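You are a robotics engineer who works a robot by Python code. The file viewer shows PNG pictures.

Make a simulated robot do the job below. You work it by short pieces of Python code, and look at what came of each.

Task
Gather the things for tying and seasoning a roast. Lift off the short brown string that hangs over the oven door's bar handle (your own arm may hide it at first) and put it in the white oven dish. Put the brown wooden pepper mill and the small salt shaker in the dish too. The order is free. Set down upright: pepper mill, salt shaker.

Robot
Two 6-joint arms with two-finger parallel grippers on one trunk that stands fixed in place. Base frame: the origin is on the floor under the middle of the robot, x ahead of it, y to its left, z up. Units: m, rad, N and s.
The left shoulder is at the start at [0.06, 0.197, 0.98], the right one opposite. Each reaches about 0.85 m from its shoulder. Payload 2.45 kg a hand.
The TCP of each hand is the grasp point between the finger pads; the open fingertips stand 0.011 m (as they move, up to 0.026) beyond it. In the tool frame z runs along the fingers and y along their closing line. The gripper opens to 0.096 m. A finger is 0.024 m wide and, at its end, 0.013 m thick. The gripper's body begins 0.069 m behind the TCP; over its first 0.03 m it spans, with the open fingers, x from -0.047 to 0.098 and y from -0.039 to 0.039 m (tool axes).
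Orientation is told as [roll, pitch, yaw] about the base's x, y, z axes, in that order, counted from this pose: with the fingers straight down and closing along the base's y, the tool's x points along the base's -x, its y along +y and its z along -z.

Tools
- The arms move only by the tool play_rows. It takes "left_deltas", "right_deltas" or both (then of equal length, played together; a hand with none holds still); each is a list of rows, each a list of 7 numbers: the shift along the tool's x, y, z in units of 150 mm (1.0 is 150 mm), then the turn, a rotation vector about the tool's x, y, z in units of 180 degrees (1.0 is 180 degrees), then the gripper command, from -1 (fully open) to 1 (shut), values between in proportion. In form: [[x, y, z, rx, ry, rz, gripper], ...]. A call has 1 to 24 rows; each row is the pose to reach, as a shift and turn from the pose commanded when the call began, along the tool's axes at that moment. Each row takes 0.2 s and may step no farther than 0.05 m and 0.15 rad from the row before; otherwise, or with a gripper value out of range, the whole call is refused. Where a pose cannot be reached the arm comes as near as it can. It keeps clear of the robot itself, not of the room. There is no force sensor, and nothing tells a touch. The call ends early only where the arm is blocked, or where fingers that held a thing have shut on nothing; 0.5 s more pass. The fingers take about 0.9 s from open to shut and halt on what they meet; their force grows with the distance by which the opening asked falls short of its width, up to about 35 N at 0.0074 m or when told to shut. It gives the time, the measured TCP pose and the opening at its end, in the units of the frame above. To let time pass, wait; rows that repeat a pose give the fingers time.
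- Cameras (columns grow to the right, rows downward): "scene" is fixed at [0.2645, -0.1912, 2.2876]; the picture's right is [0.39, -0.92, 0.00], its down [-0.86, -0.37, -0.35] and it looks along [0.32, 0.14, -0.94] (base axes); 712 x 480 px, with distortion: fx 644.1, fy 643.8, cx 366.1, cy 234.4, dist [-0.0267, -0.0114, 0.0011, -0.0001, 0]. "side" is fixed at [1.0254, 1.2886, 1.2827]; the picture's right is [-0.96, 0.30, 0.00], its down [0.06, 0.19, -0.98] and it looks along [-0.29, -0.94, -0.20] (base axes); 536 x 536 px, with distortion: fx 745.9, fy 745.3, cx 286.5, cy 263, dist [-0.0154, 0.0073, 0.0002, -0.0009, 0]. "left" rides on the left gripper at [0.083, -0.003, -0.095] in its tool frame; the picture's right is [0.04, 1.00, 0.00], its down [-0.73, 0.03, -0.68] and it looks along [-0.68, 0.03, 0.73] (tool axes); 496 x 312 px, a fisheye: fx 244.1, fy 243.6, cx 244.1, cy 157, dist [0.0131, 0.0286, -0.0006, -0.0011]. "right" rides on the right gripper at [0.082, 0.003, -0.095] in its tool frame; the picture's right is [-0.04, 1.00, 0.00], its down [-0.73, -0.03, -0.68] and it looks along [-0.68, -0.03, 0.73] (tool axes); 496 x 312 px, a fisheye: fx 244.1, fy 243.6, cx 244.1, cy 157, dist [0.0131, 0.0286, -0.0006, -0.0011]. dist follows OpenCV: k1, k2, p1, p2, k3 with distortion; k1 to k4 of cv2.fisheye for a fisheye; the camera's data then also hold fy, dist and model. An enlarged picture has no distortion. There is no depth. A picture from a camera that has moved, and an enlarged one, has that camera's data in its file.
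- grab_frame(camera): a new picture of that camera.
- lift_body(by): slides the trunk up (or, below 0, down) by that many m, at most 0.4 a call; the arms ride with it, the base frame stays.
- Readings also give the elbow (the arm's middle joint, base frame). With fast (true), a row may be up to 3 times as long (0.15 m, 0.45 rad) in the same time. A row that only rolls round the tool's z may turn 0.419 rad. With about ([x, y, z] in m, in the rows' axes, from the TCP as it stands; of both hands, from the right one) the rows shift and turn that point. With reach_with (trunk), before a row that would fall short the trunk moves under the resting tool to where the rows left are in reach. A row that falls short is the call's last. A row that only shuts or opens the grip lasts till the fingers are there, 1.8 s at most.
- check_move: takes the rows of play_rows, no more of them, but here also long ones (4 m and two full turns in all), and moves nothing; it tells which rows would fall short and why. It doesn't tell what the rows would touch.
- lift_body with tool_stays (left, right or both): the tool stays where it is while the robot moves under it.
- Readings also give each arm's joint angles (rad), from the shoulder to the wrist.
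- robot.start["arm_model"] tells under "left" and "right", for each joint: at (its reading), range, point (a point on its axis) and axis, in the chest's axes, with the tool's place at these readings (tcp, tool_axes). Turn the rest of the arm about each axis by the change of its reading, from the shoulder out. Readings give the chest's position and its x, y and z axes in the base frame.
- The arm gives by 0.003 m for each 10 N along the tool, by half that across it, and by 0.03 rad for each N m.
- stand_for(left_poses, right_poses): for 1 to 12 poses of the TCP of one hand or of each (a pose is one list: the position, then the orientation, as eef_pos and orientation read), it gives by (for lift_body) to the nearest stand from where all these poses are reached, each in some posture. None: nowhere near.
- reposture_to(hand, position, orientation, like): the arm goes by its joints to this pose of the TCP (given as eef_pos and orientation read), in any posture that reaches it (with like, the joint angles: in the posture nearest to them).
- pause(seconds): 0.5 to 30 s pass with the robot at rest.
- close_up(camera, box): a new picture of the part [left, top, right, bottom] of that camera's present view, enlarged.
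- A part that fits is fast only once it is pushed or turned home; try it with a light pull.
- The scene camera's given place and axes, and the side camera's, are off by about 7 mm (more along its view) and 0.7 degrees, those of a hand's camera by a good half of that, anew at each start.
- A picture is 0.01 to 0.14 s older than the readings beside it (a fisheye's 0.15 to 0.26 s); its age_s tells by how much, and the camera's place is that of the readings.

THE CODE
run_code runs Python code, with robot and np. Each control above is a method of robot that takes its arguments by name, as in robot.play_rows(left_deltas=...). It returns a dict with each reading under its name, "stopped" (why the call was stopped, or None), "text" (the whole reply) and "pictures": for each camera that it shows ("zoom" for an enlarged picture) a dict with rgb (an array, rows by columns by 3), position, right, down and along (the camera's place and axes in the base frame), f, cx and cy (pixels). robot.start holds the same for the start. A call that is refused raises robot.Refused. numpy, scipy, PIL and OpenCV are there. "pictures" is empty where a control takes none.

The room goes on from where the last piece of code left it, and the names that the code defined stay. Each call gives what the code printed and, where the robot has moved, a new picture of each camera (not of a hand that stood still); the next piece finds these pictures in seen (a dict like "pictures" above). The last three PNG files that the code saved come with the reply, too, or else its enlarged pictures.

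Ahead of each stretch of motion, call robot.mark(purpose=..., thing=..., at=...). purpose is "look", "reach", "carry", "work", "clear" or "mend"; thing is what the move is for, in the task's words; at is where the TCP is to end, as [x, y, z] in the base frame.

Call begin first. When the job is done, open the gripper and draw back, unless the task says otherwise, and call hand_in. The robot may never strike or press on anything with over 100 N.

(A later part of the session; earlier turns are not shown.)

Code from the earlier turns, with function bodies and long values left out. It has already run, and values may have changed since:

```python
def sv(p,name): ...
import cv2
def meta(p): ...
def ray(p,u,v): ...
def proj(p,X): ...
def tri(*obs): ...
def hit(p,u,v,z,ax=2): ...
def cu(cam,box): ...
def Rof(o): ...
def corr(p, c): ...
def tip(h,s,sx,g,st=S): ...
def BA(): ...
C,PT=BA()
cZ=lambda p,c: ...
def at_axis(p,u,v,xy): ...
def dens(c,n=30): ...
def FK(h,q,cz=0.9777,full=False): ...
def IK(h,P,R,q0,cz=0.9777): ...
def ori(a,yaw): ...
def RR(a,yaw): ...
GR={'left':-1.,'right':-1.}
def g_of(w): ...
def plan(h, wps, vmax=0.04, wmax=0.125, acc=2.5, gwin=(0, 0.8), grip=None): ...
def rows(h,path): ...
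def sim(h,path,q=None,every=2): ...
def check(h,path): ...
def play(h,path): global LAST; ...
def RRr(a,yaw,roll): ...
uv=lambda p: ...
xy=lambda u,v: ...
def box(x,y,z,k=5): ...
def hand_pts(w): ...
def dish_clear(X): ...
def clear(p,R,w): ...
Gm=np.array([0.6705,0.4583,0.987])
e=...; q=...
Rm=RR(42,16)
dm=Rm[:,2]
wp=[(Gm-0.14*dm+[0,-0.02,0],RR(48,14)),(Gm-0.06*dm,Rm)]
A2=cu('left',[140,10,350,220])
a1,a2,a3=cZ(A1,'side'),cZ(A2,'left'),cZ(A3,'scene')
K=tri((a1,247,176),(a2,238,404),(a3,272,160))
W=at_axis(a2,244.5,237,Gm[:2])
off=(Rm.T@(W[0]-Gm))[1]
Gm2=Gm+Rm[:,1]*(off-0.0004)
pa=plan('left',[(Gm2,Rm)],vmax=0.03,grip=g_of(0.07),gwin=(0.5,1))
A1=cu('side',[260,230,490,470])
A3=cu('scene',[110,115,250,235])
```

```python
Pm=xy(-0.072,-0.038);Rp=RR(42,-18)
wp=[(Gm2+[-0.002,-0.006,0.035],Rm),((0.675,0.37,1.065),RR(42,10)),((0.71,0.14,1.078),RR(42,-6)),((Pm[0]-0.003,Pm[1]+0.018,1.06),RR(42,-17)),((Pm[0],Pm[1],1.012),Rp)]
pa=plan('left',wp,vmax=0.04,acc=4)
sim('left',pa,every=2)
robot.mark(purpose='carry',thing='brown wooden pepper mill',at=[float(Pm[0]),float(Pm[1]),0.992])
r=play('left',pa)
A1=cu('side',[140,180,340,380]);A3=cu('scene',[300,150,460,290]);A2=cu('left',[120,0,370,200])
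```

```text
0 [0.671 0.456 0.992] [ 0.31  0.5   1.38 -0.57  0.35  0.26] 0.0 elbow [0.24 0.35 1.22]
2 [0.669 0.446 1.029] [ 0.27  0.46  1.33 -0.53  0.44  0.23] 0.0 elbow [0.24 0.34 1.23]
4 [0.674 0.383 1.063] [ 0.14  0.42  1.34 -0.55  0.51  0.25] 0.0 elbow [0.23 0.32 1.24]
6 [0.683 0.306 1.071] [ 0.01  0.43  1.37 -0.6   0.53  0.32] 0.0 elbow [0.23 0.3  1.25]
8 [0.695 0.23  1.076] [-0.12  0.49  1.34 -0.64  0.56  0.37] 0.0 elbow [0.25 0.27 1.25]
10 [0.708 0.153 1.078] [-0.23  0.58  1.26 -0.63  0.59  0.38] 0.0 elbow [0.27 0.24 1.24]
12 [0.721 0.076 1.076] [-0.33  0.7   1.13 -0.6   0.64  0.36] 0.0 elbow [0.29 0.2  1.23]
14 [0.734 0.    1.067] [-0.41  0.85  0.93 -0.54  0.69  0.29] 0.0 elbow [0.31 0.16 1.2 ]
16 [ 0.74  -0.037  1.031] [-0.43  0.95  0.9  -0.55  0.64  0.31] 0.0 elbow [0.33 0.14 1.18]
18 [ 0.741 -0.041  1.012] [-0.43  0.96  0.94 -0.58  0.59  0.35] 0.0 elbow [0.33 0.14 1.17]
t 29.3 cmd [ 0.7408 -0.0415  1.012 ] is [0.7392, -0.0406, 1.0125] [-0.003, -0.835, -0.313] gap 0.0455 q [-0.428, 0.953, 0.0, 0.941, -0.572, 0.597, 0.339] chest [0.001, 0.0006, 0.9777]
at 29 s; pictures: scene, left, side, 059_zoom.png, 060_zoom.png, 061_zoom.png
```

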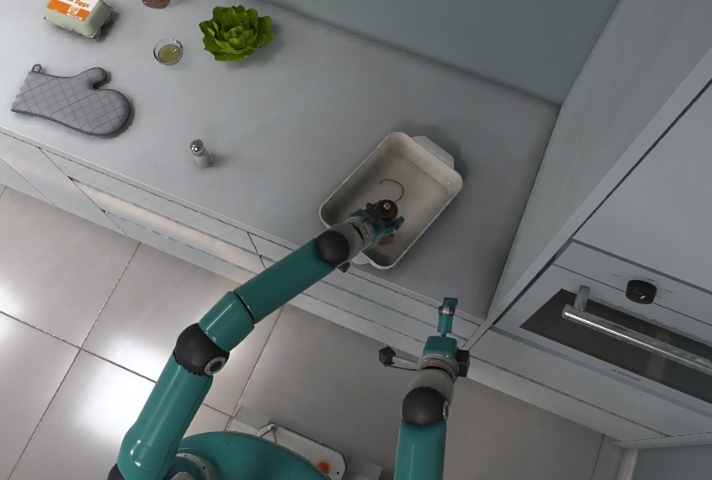

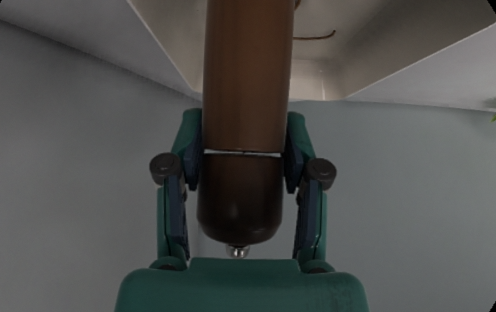

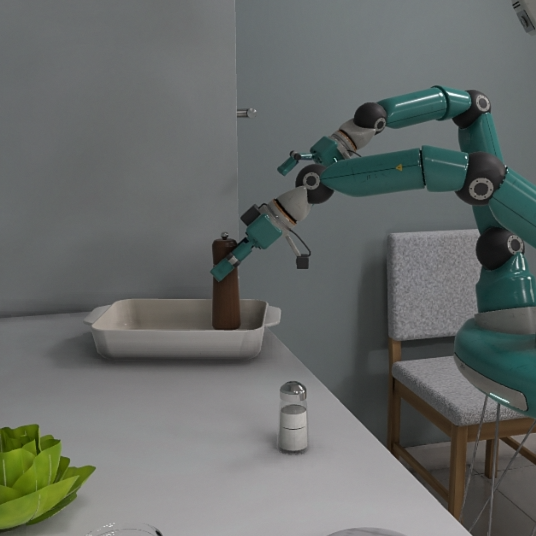

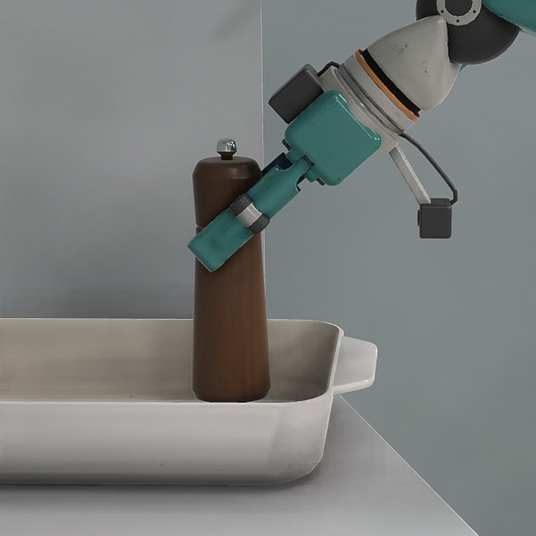

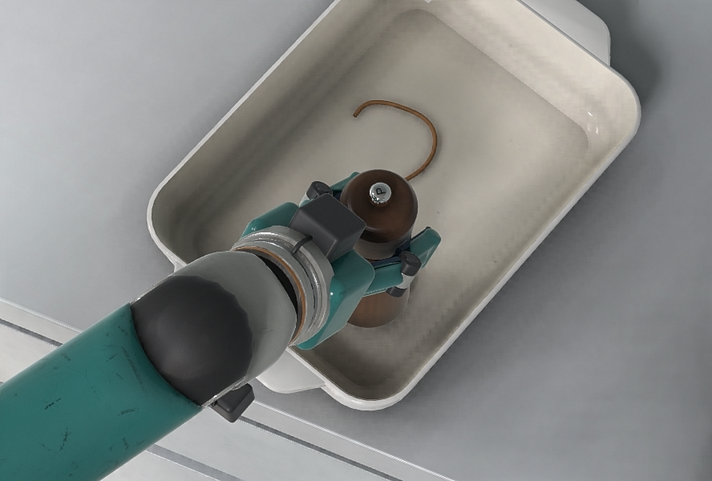

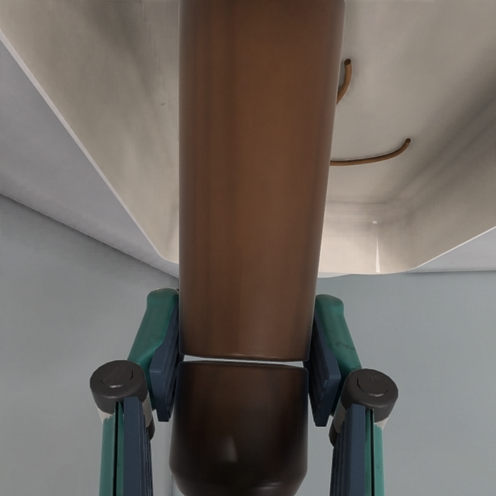

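```python
a1,a2,a3=cZ(A1,'side'),cZ(A2,'left'),cZ(A3,'scene')
a3o=cZ(cu('scene',[300,125,480,285]),'scene')
print(tri((a2,347,61),(a3o,331,267)),tri((a2,408,140),(a3o,325,176)))
K=tri((a1,227,140),(a3,380,192));print(K,uv(K[0]))
b=[at_axis(a1,*w,K[0][:2])[0] for w in [(192,386),(271,386)]];print(b,uv(np.mean(b,0)))
print(uv(hit(a3,378,298,0.90)))
```

```text
(array([ 0.7942, -0.0151,  0.8742]), [0.0, 0.0]) (array([0.8651, 0.0188, 0.874 ]), [0.0002, 0.0002])
(array([ 0.7411, -0.0431,  1.071 ]), [0.0002, 0.0002]) [-0.0712 -0.0394]
[array([ 0.767 , -0.0481,  0.8966]), array([ 0.7129, -0.0364,  0.8957])] [-0.0726 -0.039 ]
[-0.0737 -0.0471]
at 29 s; pictures: 063_zoom.png
```

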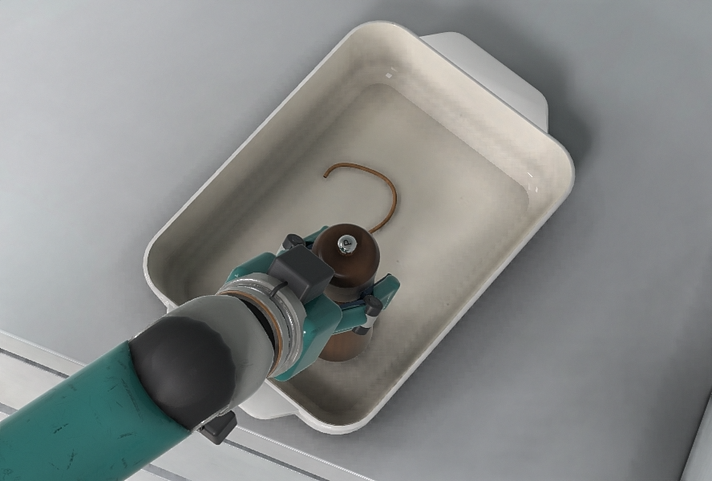

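```python
Pd=np.array([Pm[0],Pm[1],0.9915])
pa=plan('left',[(Pd,Rp)],vmax=0.012,acc=2)
r=play('left',pa)
B1=cu('side',[140,180,340,380])
robot.mark(purpose='clear',thing='brown wooden pepper mill',at=[float(x) for x in Pd-0.08*Rp[:,2]])
r=play('left',[(Pd,Rp,g_of(0.08))])
A1=cu('side',[140,180,340,380]);A3=cu('scene',[300,150,460,290])
```

```text
t 30.4 cmd [ 0.7408 -0.0415  0.9915] is [0.74, -0.0411, 0.9952] [-0.008, -0.839, -0.309] gap 0.0455 q [-0.417, 0.958, 0.0, 0.995, -0.616, 0.536, 0.389] chest [0.0007, 0.0007, 0.9778]
t 31.4 cmd [ 0.7408 -0.0415  0.9915] is [0.741, -0.0405, 0.9928] [-0.008, -0.839, -0.309] gap 0.0796 q [-0.417, 0.958, 0.0, 1.0, -0.62, 0.534, 0.393] chest [0.001, 0.0005, 0.9777]
at 31 s; pictures: scene, left, side, 065_zoom.png, 067_zoom.png, 068_zoom.png
```

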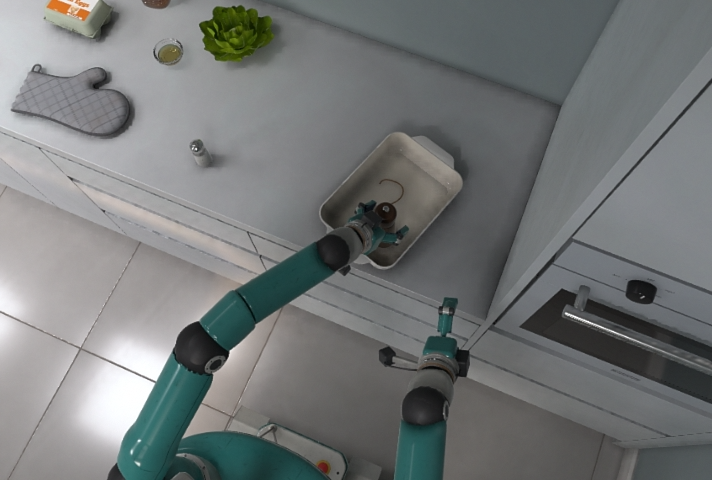

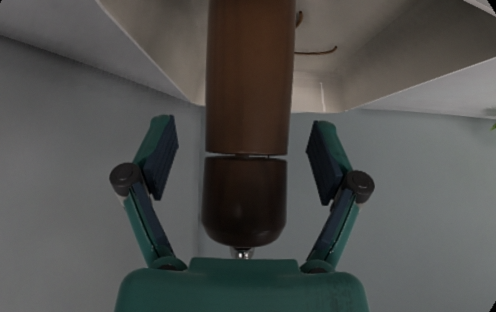

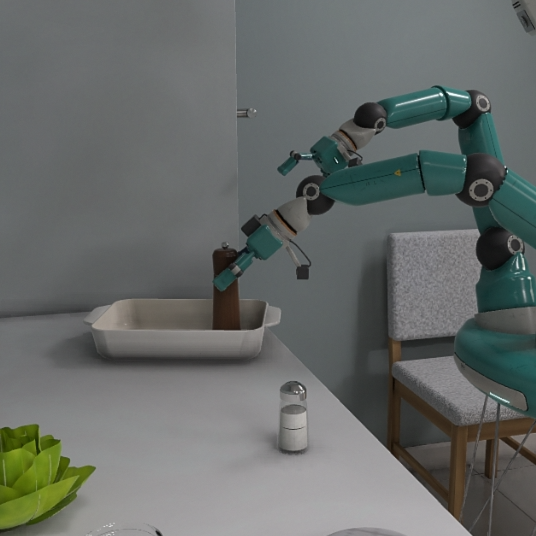

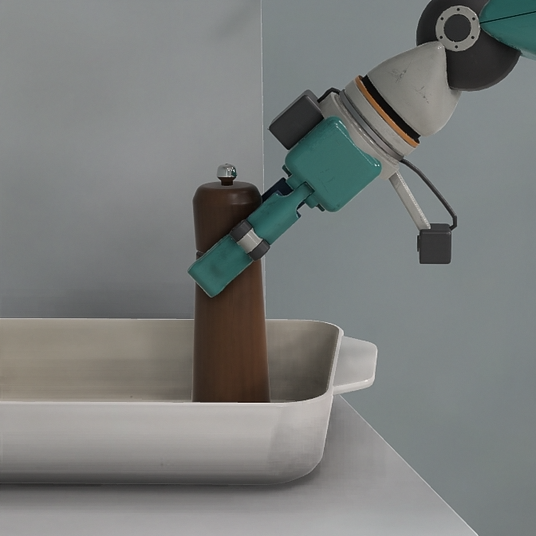

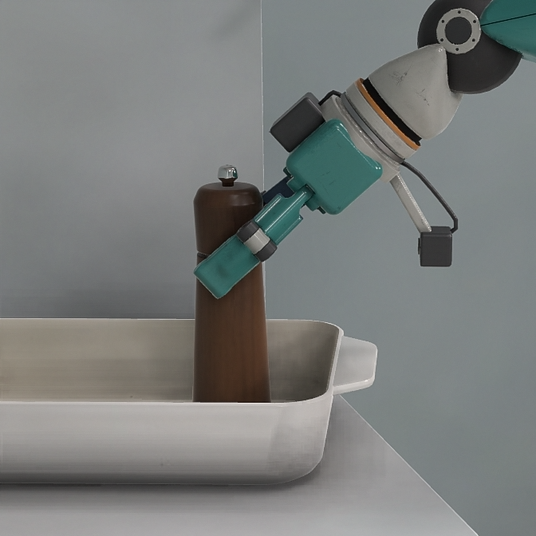

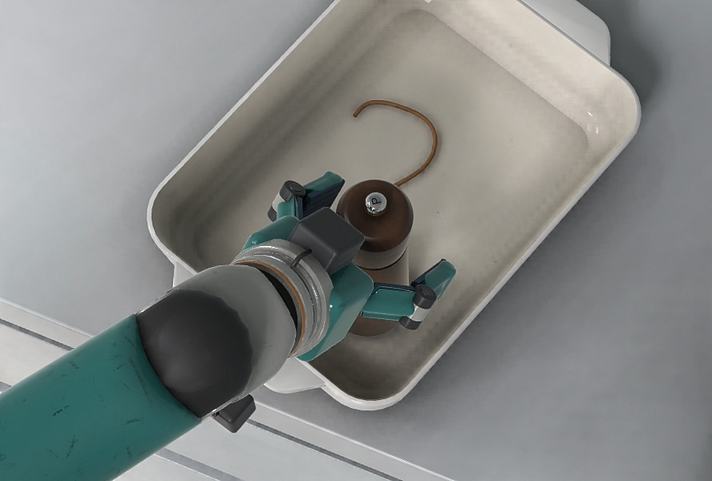

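```python
K=tri((cZ(A1,'side'),228,167),(cZ(A3,'scene'),376,202));print(K,uv(K[0]));MILL=K[0]
def mill_clear(p,R,w):
    X=np.concatenate(list(hand_pts(w).values()))@R.T+p
    return round(float(np.hypot(np.maximum(np.linalg.norm(X[:,:2]-MILL[:2],axis=1)-0.025,0),np.maximum(X[:,2]-1.05,0)).min()),3)
Gt=np.array([0.7603,0.4405,0.926]);Rt=RR(45,15);dt=Rt[:,2]
wp=[(Pd+[-0.055,0.018,0.03],Rp),((0.655,0.10,1.04),RR(43,-9)),((0.665,0.36,1.025),RR(45,11)),(Gt-0.06*dt,Rt)]
pa=plan('left',wp,vmax=0.042,acc=3.5,grip=g_of(0.07),gwin=(0.4,0.9))
sim('left',pa,every=2)
print([mill_clear(p,R,(1-g)*0.048) for p,R,g in pa]);print([min(clear(p,R,(1-g)*0.048).values()) for p,R,g in pa])
assert min(mill_clear(p,R,(1-g)*0.048) for p,R,g in pa)>0.01
robot.mark(purpose='reach',thing='small salt shaker',at=[float(x) for x in Gt])
r=play('left',pa)
A1=cu('side',[240,270,450,480]);A3=cu('scene',[130,105,270,225]);A2=cu('left',[140,0,350,210])
```

```text
(array([ 0.7411, -0.0411,  1.0526]), [0.0, 0.0]) [-0.0718 -0.0375]
0 [ 0.736 -0.041  0.994] [-0.42  0.94  1.03 -0.64  0.53  0.42] 0.0 elbow [0.33 0.14 1.18]
2 [ 0.695 -0.03   1.016] [-0.45  0.78  1.27 -0.76  0.48  0.56] 0.0 elbow [0.3  0.16 1.22]
4 [0.662 0.04  1.036] [-0.39  0.58  1.5  -0.85  0.46  0.66] 0.0 elbow [0.26 0.21 1.25]
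6 [0.655 0.123 1.04 ] [-0.28  0.47  1.59 -0.86  0.46  0.67] 0.0 elbow [0.24 0.25 1.26]
8 [0.656 0.206 1.038] [-0.14  0.42  1.59 -0.82  0.47  0.61] 0.0 elbow [0.23 0.28 1.26]
10 [0.66  0.29  1.033] [-0.    0.4   1.54 -0.75  0.47  0.51] 0.0 elbow [0.22 0.3  1.26]
12 [0.668 0.371 1.022] [ 0.14  0.44  1.43 -0.64  0.48  0.38] 0.0 elbow [0.23 0.32 1.24]
14 [0.705 0.417 0.983] [ 0.23  0.61  1.22 -0.56  0.47  0.27] 0.0 elbow [0.28 0.33 1.2 ]
16 [0.719 0.43  0.968] [ 0.25  0.68  1.13 -0.53  0.48  0.23] 0.0 elbow [0.29 0.33 1.18]
[0.013, 0.011, 0.02, 0.036, 0.052, 0.075, 0.105, 0.141, 0.18, 0.22, 0.259, 0.298, 0.336, 0.361, 0.373, 0.381, 0.383]
[0.047, 0.055, 0.069, 0.081, 0.089, 0.093, 0.095, 0.097, 0.112, 0.132, 0.136, 0.132, 0.125, 0.104, 0.086, 0.075, 0.071]
t 35.3 cmd [0.7193 0.4295 0.9684] is [0.7171, 0.4311, 0.972] [0.002, -0.789, 0.259] gap 0.0713 q [0.251, 0.674, 0.0, 1.134, -0.525, 0.48, 0.223] chest [0.0004, 0.0005, 0.9778]
at 35 s; pictures: scene, left, side, 071_zoom.png, 072_zoom.png, 073_zoom.png
```

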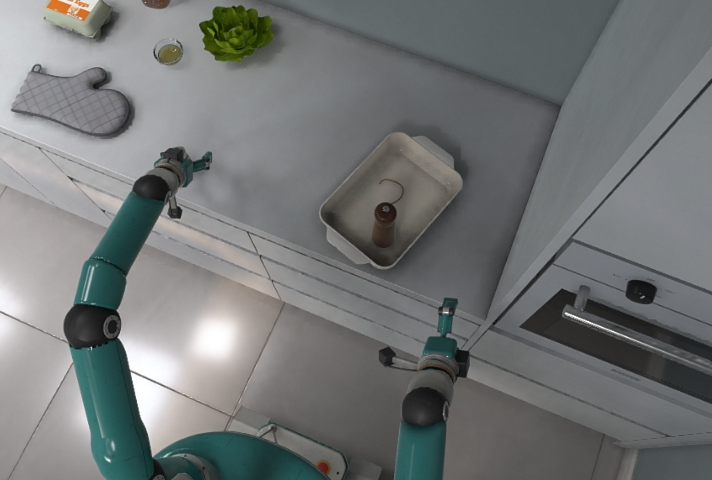

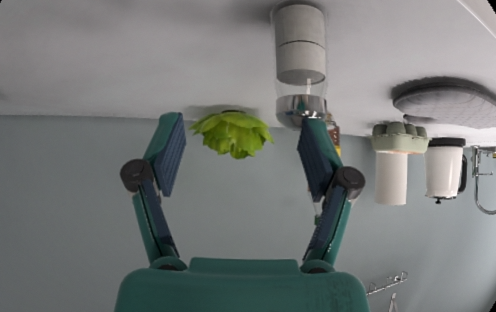

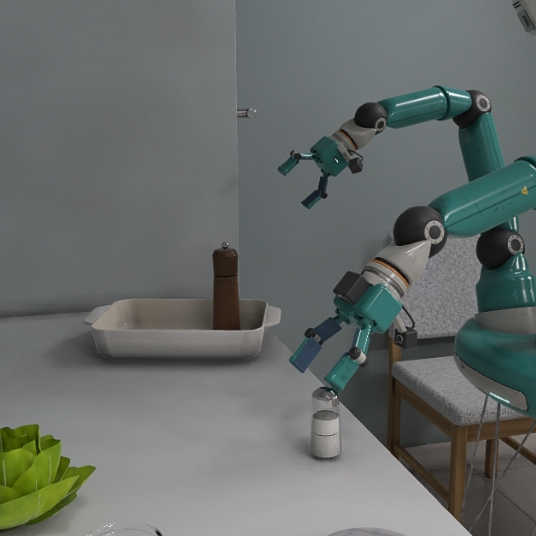

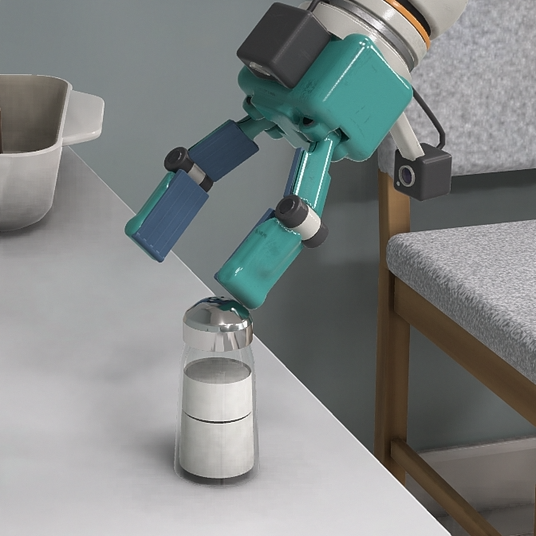

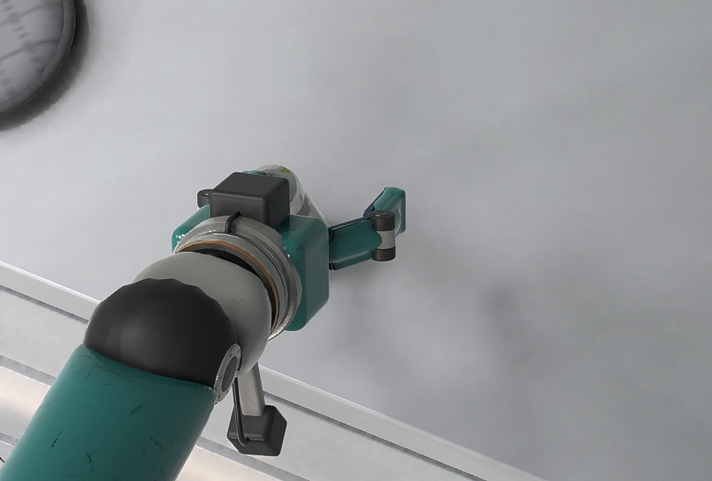

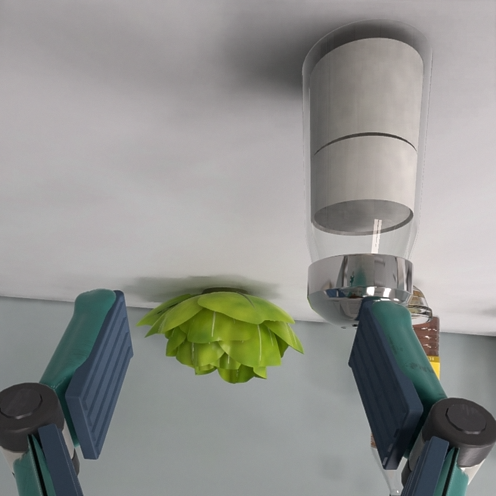

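```python
a1,a2,a3=cZ(A1,'side'),cZ(A2,'left'),cZ(A3,'scene')
k1=tri((a1,218,370),(a2,363,218));k2=tri((a1,218,335),(a2,360,283));k3=tri((a1,217,468),(a2,368,62));print(k1,k2,k3)
P=np.array(r['left_eef_pos']);R=Rof(r['left_orientation'])
X=hand_pts(0.0713)['f1']@R.T+P;print(X[np.argsort(X[:,2])[:5]].round(4))
B1=cu('side',[285,350,385,470]);B2=cu('left',[250,0,370,150])
print(np.abs(cu('side',[240,270,450,480])['rgb'].astype(int)-A1['rgb']).mean())
```

```text
(array([0.7274, 0.4715, 0.9198]), [0.0002, 0.0002]) (array([0.7291, 0.4728, 0.9396]), [0.0015, 0.0015]) (array([0.7269, 0.4716, 0.8685]), [0.0001, 0.0001])
[[0.7129 0.4669 0.95  ]
 [0.712  0.4703 0.95  ]
 [0.7111 0.4737 0.95  ]
 [0.7102 0.477  0.95  ]
 [0.7093 0.4804 0.9501]]
0.7997744486522611
at 35 s; pictures: 075_zoom.png, 076_zoom.png, 077_zoom.png
```

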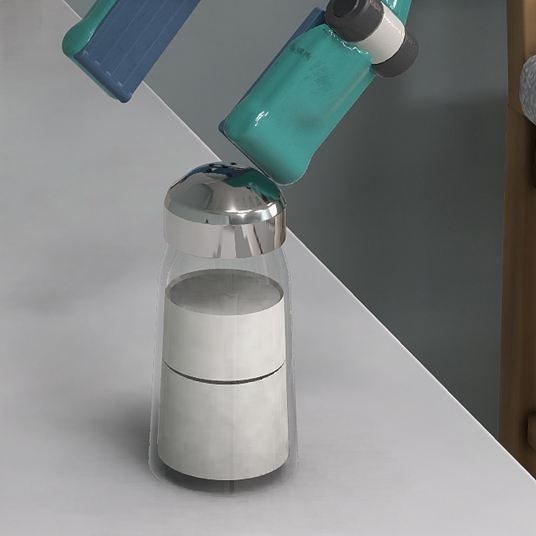

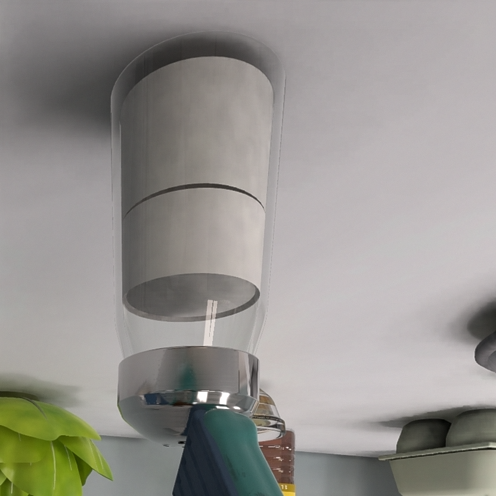

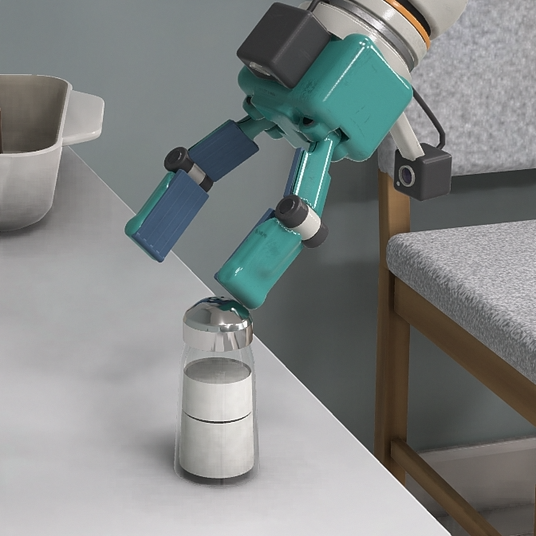

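```python
Gt=np.array([0.7275,0.4717,0.926])
def salt_clear(p,R,w):
    X=np.concatenate(list(hand_pts(w).values()))@R.T+p
    return round(float(np.hypot(np.maximum(np.linalg.norm(X[:,:2]-Gt[:2],axis=1)-0.017,0),np.maximum(X[:,2]-0.954,0)).min()),3)
wp=[((0.707,0.432,0.983),Rt),((0.700,0.456,0.981),Rt),((0.701,0.464,0.965),Rt)]
pa=plan('left',wp,vmax=0.016,acc=1.5)
print([(p.round(3).tolist(),salt_clear(p,R,0.071)) for p,R,g in pa])
robot.mark(purpose='mend',thing='small salt shaker',at=[0.701,0.464,0.965])
r=play('left',pa)
A1=cu('side',[240,270,450,480]);A2=cu('left',[140,0,350,210])
print(proj(cZ(A2,'left'),[0.7274,0.4715,0.9198]))
```

```text
[([0.717, 0.43, 0.972], 0.0), ([0.708, 0.431, 0.983], 0.01), ([0.702, 0.443, 0.982], 0.014), ([0.7, 0.456, 0.981], 0.02), ([0.701, 0.463, 0.969], 0.02), ([0.701, 0.464, 0.965], 0.019)]
t 37.0 cmd [0.701 0.464 0.965] is [0.7014, 0.4648, 0.9655] [-0.001, -0.787, 0.259] gap 0.0711 q [0.323, 0.648, 0.0, 1.161, -0.407, 0.45, 0.077] chest [0.0008, 0.0006, 0.9777]
[251.37118293 242.48338545]
at 37 s; pictures: scene, left, side, 079_zoom.png, 080_zoom.png
```

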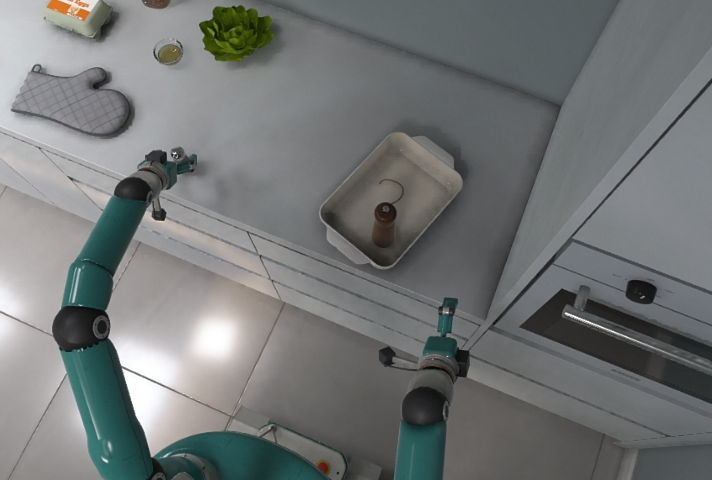

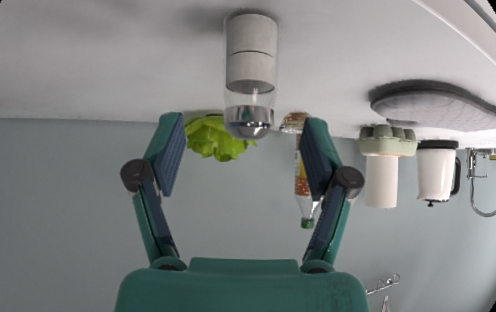

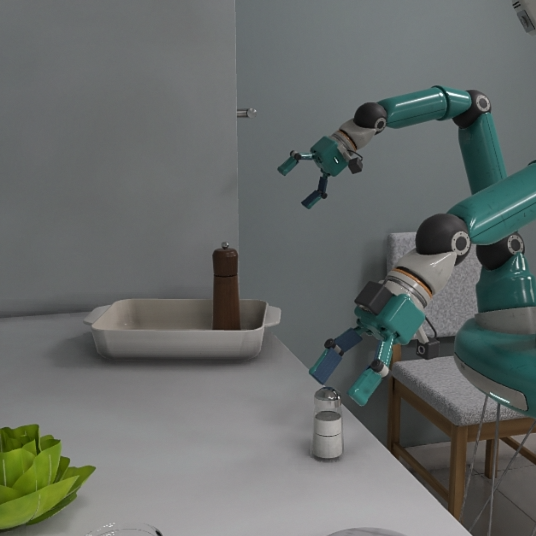

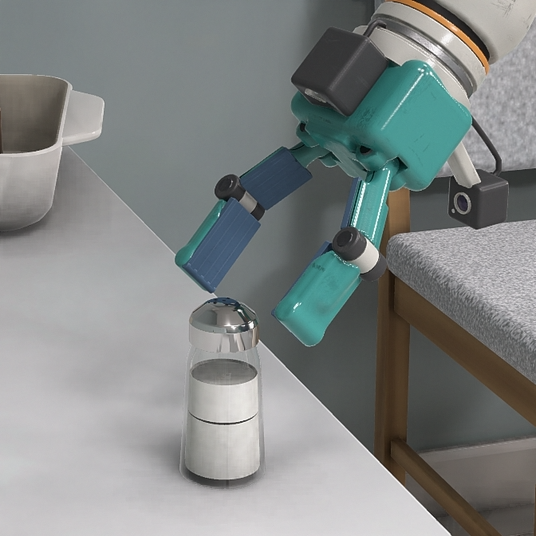

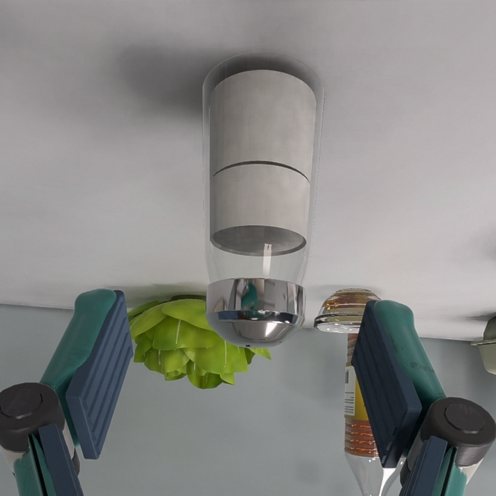

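```python
a1,a2=cZ(A1,'side'),cZ(A2,'left')
k1=tri((a1,223.5,372),(a2,258,241));k3=tri((a1,223,470),(a2,263,92));print(k1,k3)
import time;time.sleep(1)
B1=cu('side',[240,270,450,480]);B2=cu('left',[140,0,350,210])
for a,b in((A1,B1),(A2,B2)):
    D=np.abs(cv2.GaussianBlur(a['rgb'],(5,5),0).astype(int)-cv2.GaussianBlur(b['rgb'],(5,5),0));print(D.mean(),D.max())
```

```text
(array([0.7253, 0.4734, 0.9194]), [0.0003, 0.0003]) (array([0.7248, 0.4734, 0.8683]), [0.0004, 0.0004])
0.3485858951511101 2
0.4217232483524107 3
at 37 s; pictures: 082_zoom.png, 083_zoom.png
```

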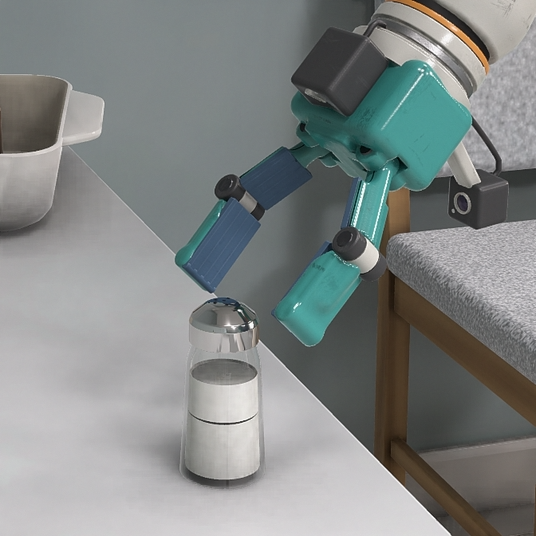

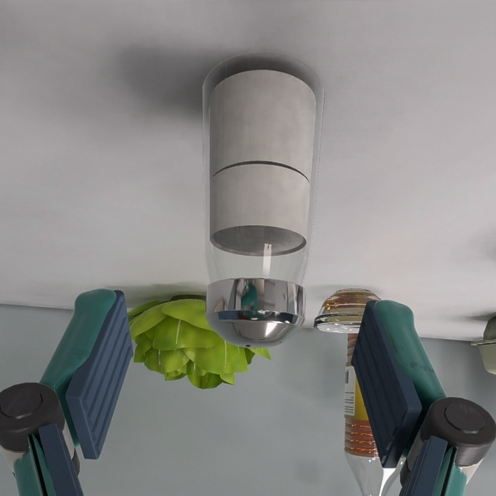

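```python
Gt=np.array([0.7255,0.4728,0.9255])
robot.mark(purpose='reach',thing='small salt shaker',at=[float(x) for x in Gt])
pa=plan('left',[(Gt,Rt)],vmax=0.025,acc=2,grip=g_of(0.06),gwin=(0.5,1))
pa.append((Gt,Rt,g_of(0.024)))
r=play('left',pa)
A1=cu('side',[240,270,450,480]);A3=cu('scene',[300,125,480,285])
```

```text
t 38.8 cmd [0.7255 0.4728 0.9255] is [0.7249, 0.4719, 0.926] [-0.001, -0.784, 0.266] gap 0.0375 q [0.344, 0.773, 0.0, 1.045, -0.394, 0.435, 0.061] chest [0.0009, 0.0006, 0.9777]
at 39 s; pictures: scene, left, side, 085_zoom.png, 086_zoom.png
```

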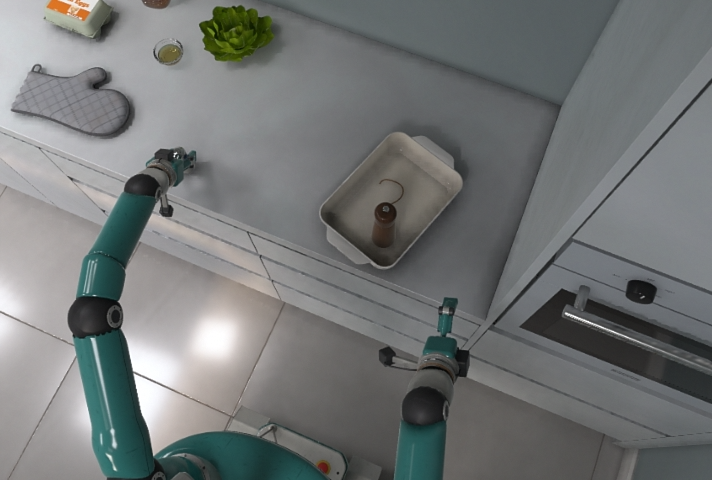

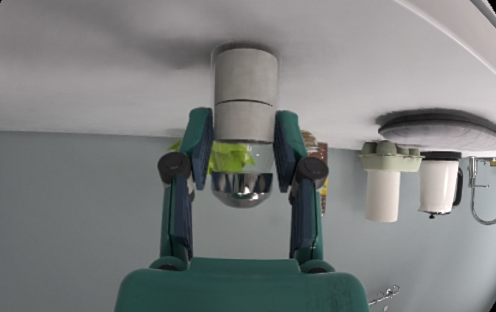

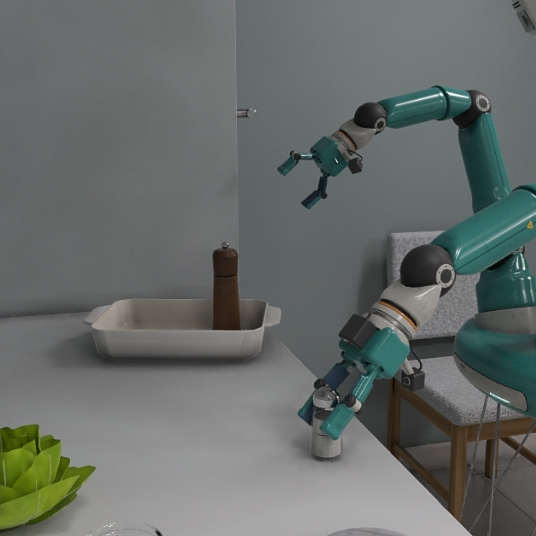

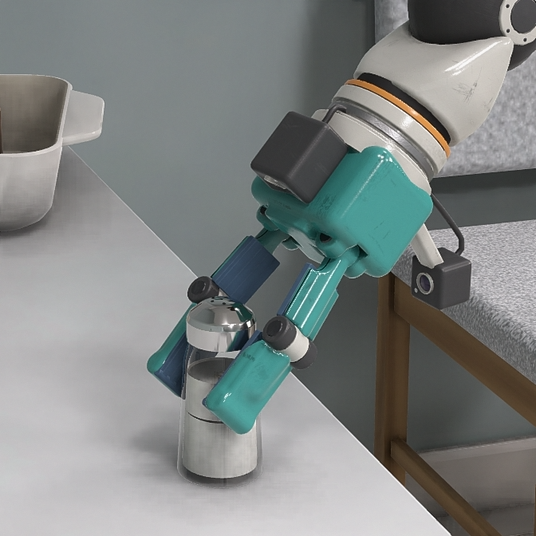

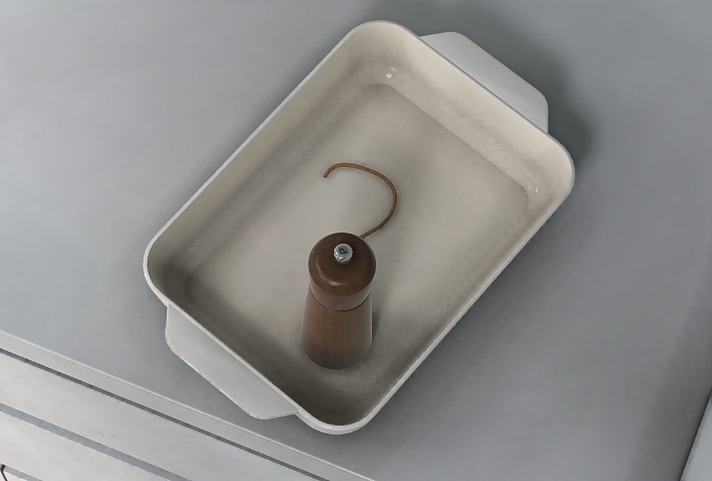

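```python
Pt=xy(-0.075,0.05);Rq=RR(45,-21)
for w in(0.038,0.056): print(clear(np.r_[Pt,0.9295],Rq,w),mill_clear(np.r_[Pt,0.9295],Rq,w))
wp=[(Gt+[0,-0.006,0.035],Rt),((0.728,0.39,1.0),RR(45,8)),((0.752,0.15,1.018),RR(45,-13)),((Pt[0],Pt[1]+0.004,1.0),Rq)]
pa=plan('left',wp,vmax=0.04,acc=4)
sim('left',pa,every=3)
print([mill_clear(p,R,0.038) for p,R,g in pa])
assert min(mill_clear(p,R,0.038) for p,R,g in pa)>0.02
robot.mark(purpose='carry',thing='small salt shaker',at=[float(Pt[0]),float(Pt[1]),0.9295])
r=play('left',pa)
A1=cu('side',[130,190,330,390]);A3=cu('scene',[300,125,480,285]);A2=cu('left',[90,0,370,220])
```

```text
{'cam': 0.022, 'body': 0.028, 'box': 0.086, 'f-1': 0.028, 'f1': 0.013} 0.023
{'cam': 0.022, 'body': 0.028, 'box': 0.086, 'f-1': 0.03, 'f1': 0.006} 0.015
0 [0.726 0.473 0.93 ] [ 0.34  0.78  1.03 -0.38  0.45  0.04] 0.0 elbow [0.31 0.35 1.15]
3 [0.726 0.434 0.987] [ 0.26  0.7   1.03 -0.38  0.55  0.05] 0.0 elbow [0.3  0.34 1.18]
6 [0.733 0.319 1.009] [ 0.09  0.66  1.14 -0.39  0.55  0.04] 0.0 elbow [0.29 0.3  1.2 ]
9 [0.746 0.202 1.017] [-0.08  0.72  1.1  -0.37  0.58  0.01] 0.0 elbow [0.31 0.26 1.2 ]
12 [0.759 0.09  1.01 ] [-0.22  0.86  0.95 -0.32  0.63 -0.04] 0.0 elbow [0.33 0.21 1.18]
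15 [0.765 0.047 1.   ] [-0.26  0.95  0.86 -0.29  0.65 -0.07] 0.0 elbow [0.34 0.18 1.16]
[0.436, 0.435, 0.427, 0.403, 0.37, 0.333, 0.295, 0.256, 0.217, 0.178, 0.14, 0.101, 0.068, 0.045, 0.032, 0.027]
t 42.5 cmd [0.7651 0.0471 1.    ] is [0.7638, 0.0479, 1.0034] [0.001, -0.78, -0.371] gap 0.0375 q [-0.264, 0.939, 0.0, 0.86, -0.29, 0.661, -0.072] chest [0.0009, 0.0006, 0.9777]
at 42 s; pictures: scene, left, side, 089_zoom.png, 090_zoom.png, 091_zoom.png
```

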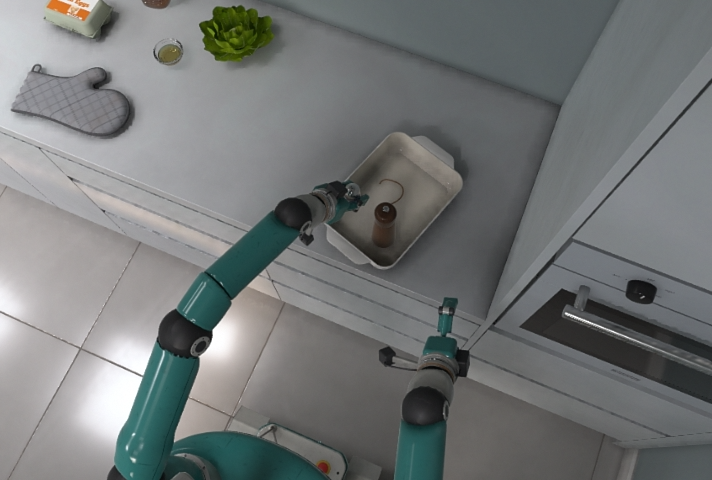

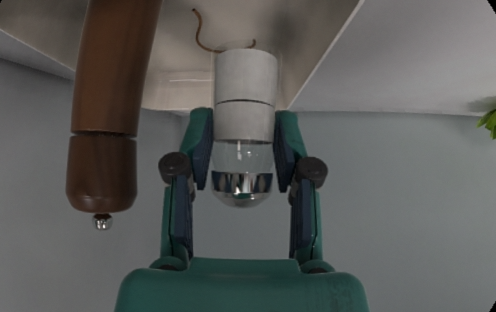

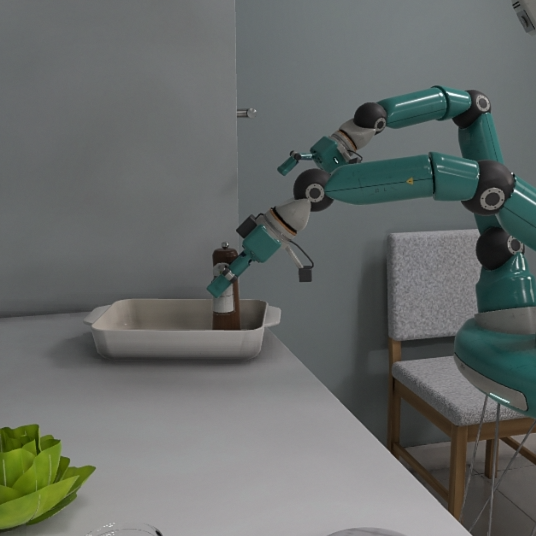

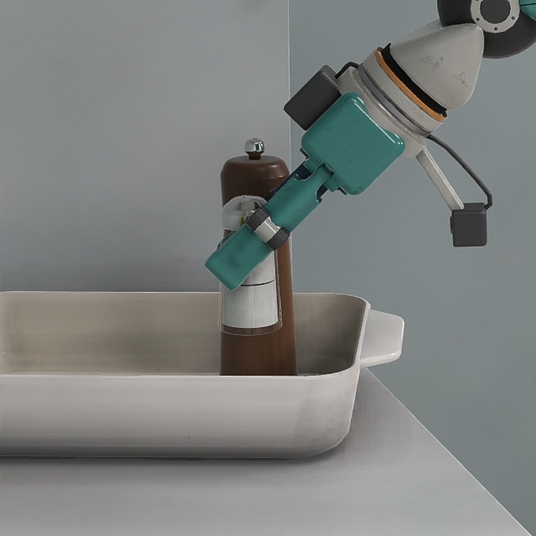

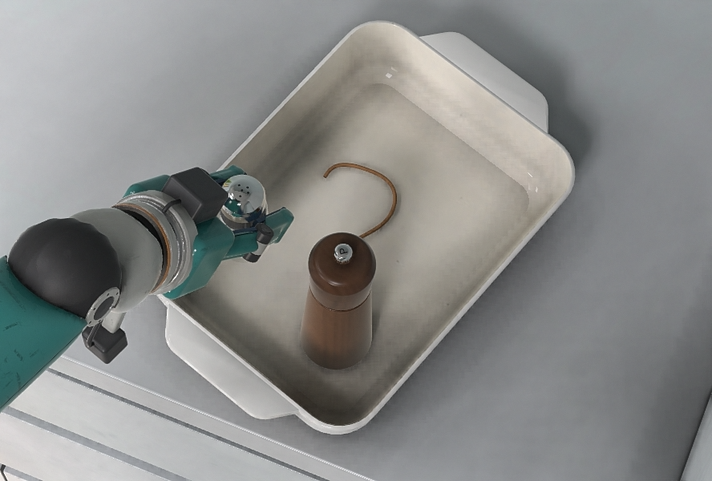

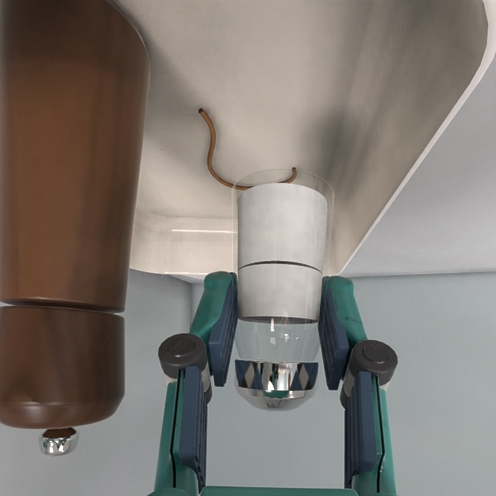

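```python
Pt=xy(-0.075,0.047);Rq=RR(43.5,-21);Pd=np.r_[Pt,0.9288]
pa=plan('left',[(Pd,Rq)],vmax=0.022,acc=3)
print([(mill_clear(p,R,0.038),min(clear(p,R,0.038).values())) for p,R,g in pa],clear(Pd,Rq,0.054),mill_clear(Pd,Rq,0.054))
r=play('left',pa)
A1=cu('side',[130,190,330,390]);A3=cu('scene',[300,125,480,285]);A2=cu('left',[90,0,370,220])
```

```text
[(0.027, 0.046), (0.026, 0.039), (0.025, 0.028), (0.023, 0.022), (0.022, 0.02), (0.021, 0.016), (0.02, 0.016)] {'cam': 0.022, 'body': 0.026, 'box': 0.084, 'f-1': 0.029, 'f1': 0.008} 0.013
t 44.2 cmd [0.7642 0.0403 0.9288] is [0.7634, 0.041, 0.9326] [0.001, -0.811, -0.371] gap 0.0375 q [-0.23, 0.967, 0.0, 1.061, -0.375, 0.408, 0.014] chest [0.0006, 0.0006, 0.9778]
at 44 s; pictures: scene, left, side, 094_zoom.png, 095_zoom.png, 096_zoom.png
```

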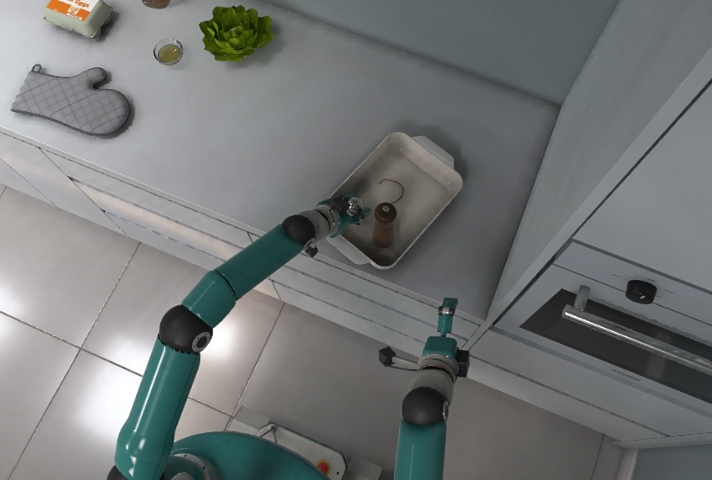

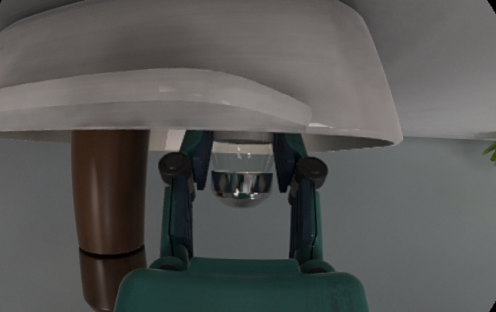

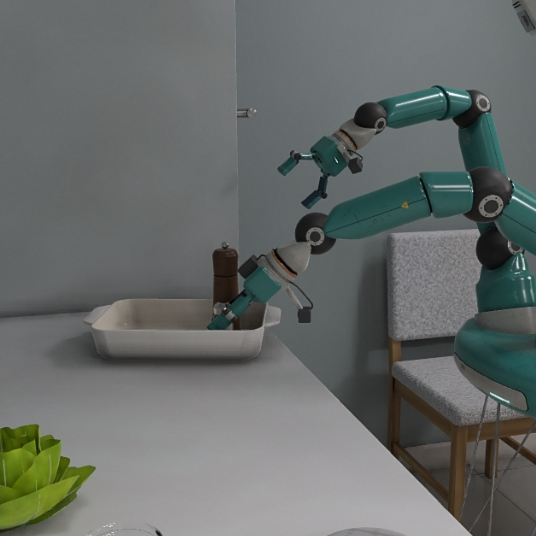

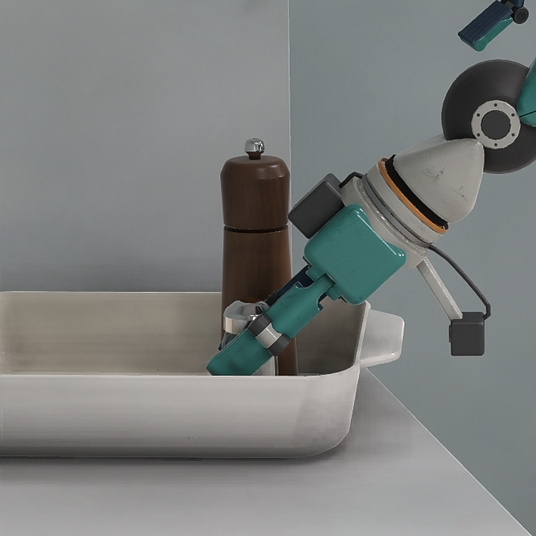

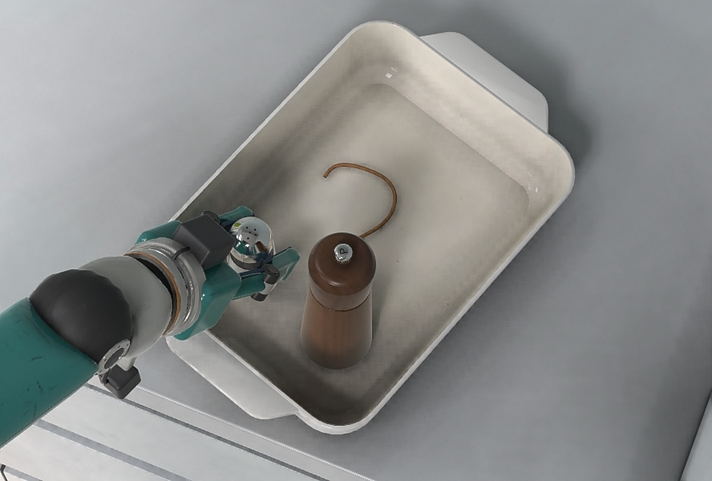

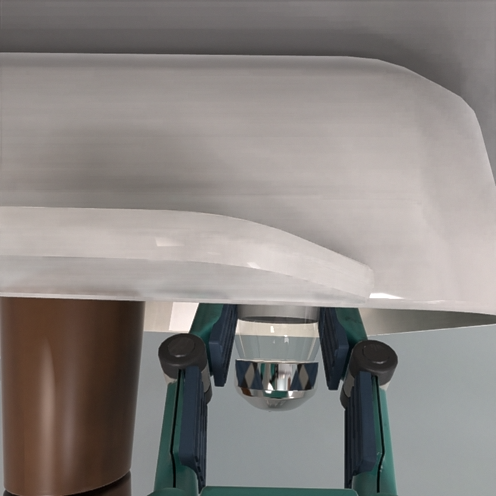

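```python
B1=cu('side',[190,280,280,370]);B3=cu('scene',[315,180,405,240])
K=tri((cZ(A1,'side'),246,301),(cZ(A3,'scene'),250,234));print(K,uv(K[0]))
```

```text
(array([0.7644, 0.0397, 0.9598]), [0.0011, 0.0011]) [-0.0746  0.0465]
at 44 s; pictures: 098_zoom.png, 099_zoom.png
```

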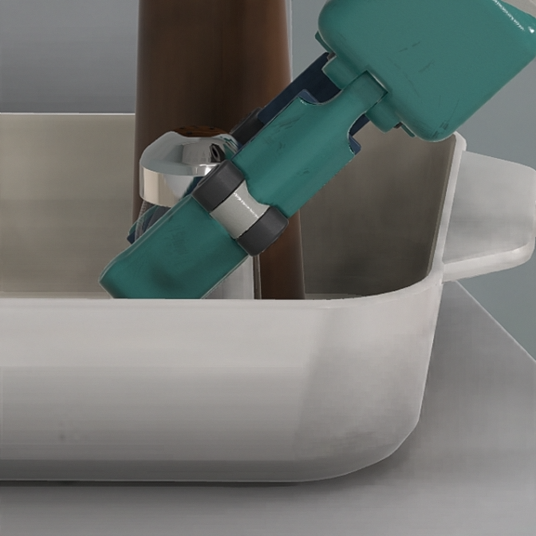

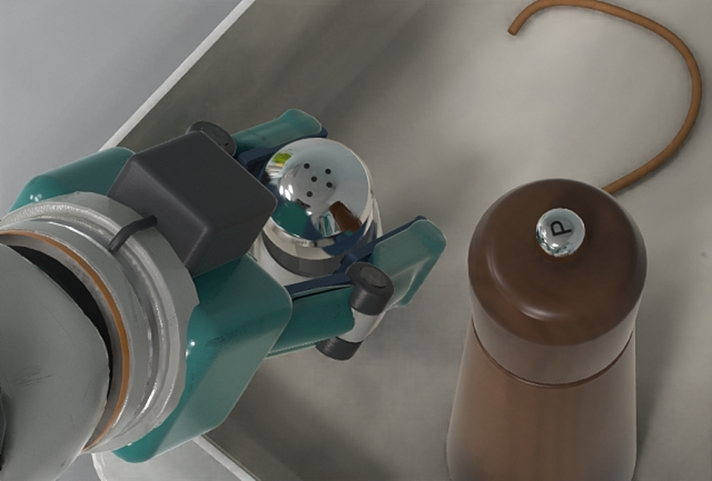

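```python
hd=np.array([np.cos(np.radians(-21)),np.sin(np.radians(-21)),0])
GR['left']=g_of(0.054)
wp=[(Pd-0.025*hd+[0,0,0.045],Rq),(Pd-0.075*hd+[0,0,0.10],Rq),((0.56,0.17,1.11),RR(46,-10))]
pa=[(Pd,Rq,g_of(0.054))]+plan('left',wp,vmax=0.038,acc=4,grip=-1,gwin=(0.55,1))
print([(mill_clear(p,R,(1-g)*0.048),min(clear(p,R,(1-g)*0.048).values())) for p,R,g in pa])
sim('left',pa,every=3)
robot.mark(purpose='clear',thing='small salt shaker',at=[0.56,0.17,1.11])
r=play('left',pa)
A1=cu('side',[75,200,295,400]);A3=cu('scene',[300,125,480,285]);A4=cu('scene',[540,270,640,350])
```

```text
[(0.013, 0.008), (0.014, 0.011), (0.016, 0.014), (0.018, 0.019), (0.022, 0.039), (0.035, 0.064), (0.057, 0.085), (0.084, 0.107), (0.114, 0.129), (0.146, 0.154), (0.175, 0.177), (0.196, 0.193), (0.209, 0.203), (0.213, 0.208)]
0 [0.764 0.04  0.929] [-0.23  0.98  1.06 -0.38  0.4   0.02] 0.0 elbow [0.35 0.19 1.15]
3 [0.747 0.047 0.964] [-0.25  0.88  1.14 -0.39  0.43  0.04] 0.0 elbow [0.33 0.2  1.18]
6 [0.684 0.072 1.037] [-0.28  0.6   1.39 -0.42  0.46  0.08] 0.0 elbow [0.27 0.23 1.24]
9 [0.609 0.125 1.09 ] [-0.29  0.31  1.62 -0.51  0.55  0.22] 0.0 elbow [0.19 0.27 1.28]
12 [0.563 0.167 1.109] [-0.28  0.15  1.74 -0.57  0.62  0.33] 0.0 elbow [0.14 0.29 1.29]
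13 [0.56 0.17 1.11] [-0.28  0.14  1.75 -0.58  0.62  0.33] 0.0 elbow [0.14 0.29 1.29]
t 47.9 cmd [0.56 0.17 1.11] is [0.5569, 0.1695, 1.1111] [-0.008, -0.767, -0.167] gap 0.096 q [-0.284, 0.126, 0.0, 1.749, -0.564, 0.634, 0.326] chest [0.0006, 0.0006, 0.9777]
at 48 s; pictures: scene, left, side, 101_zoom.png, 102_zoom.png, 103_zoom.png
```

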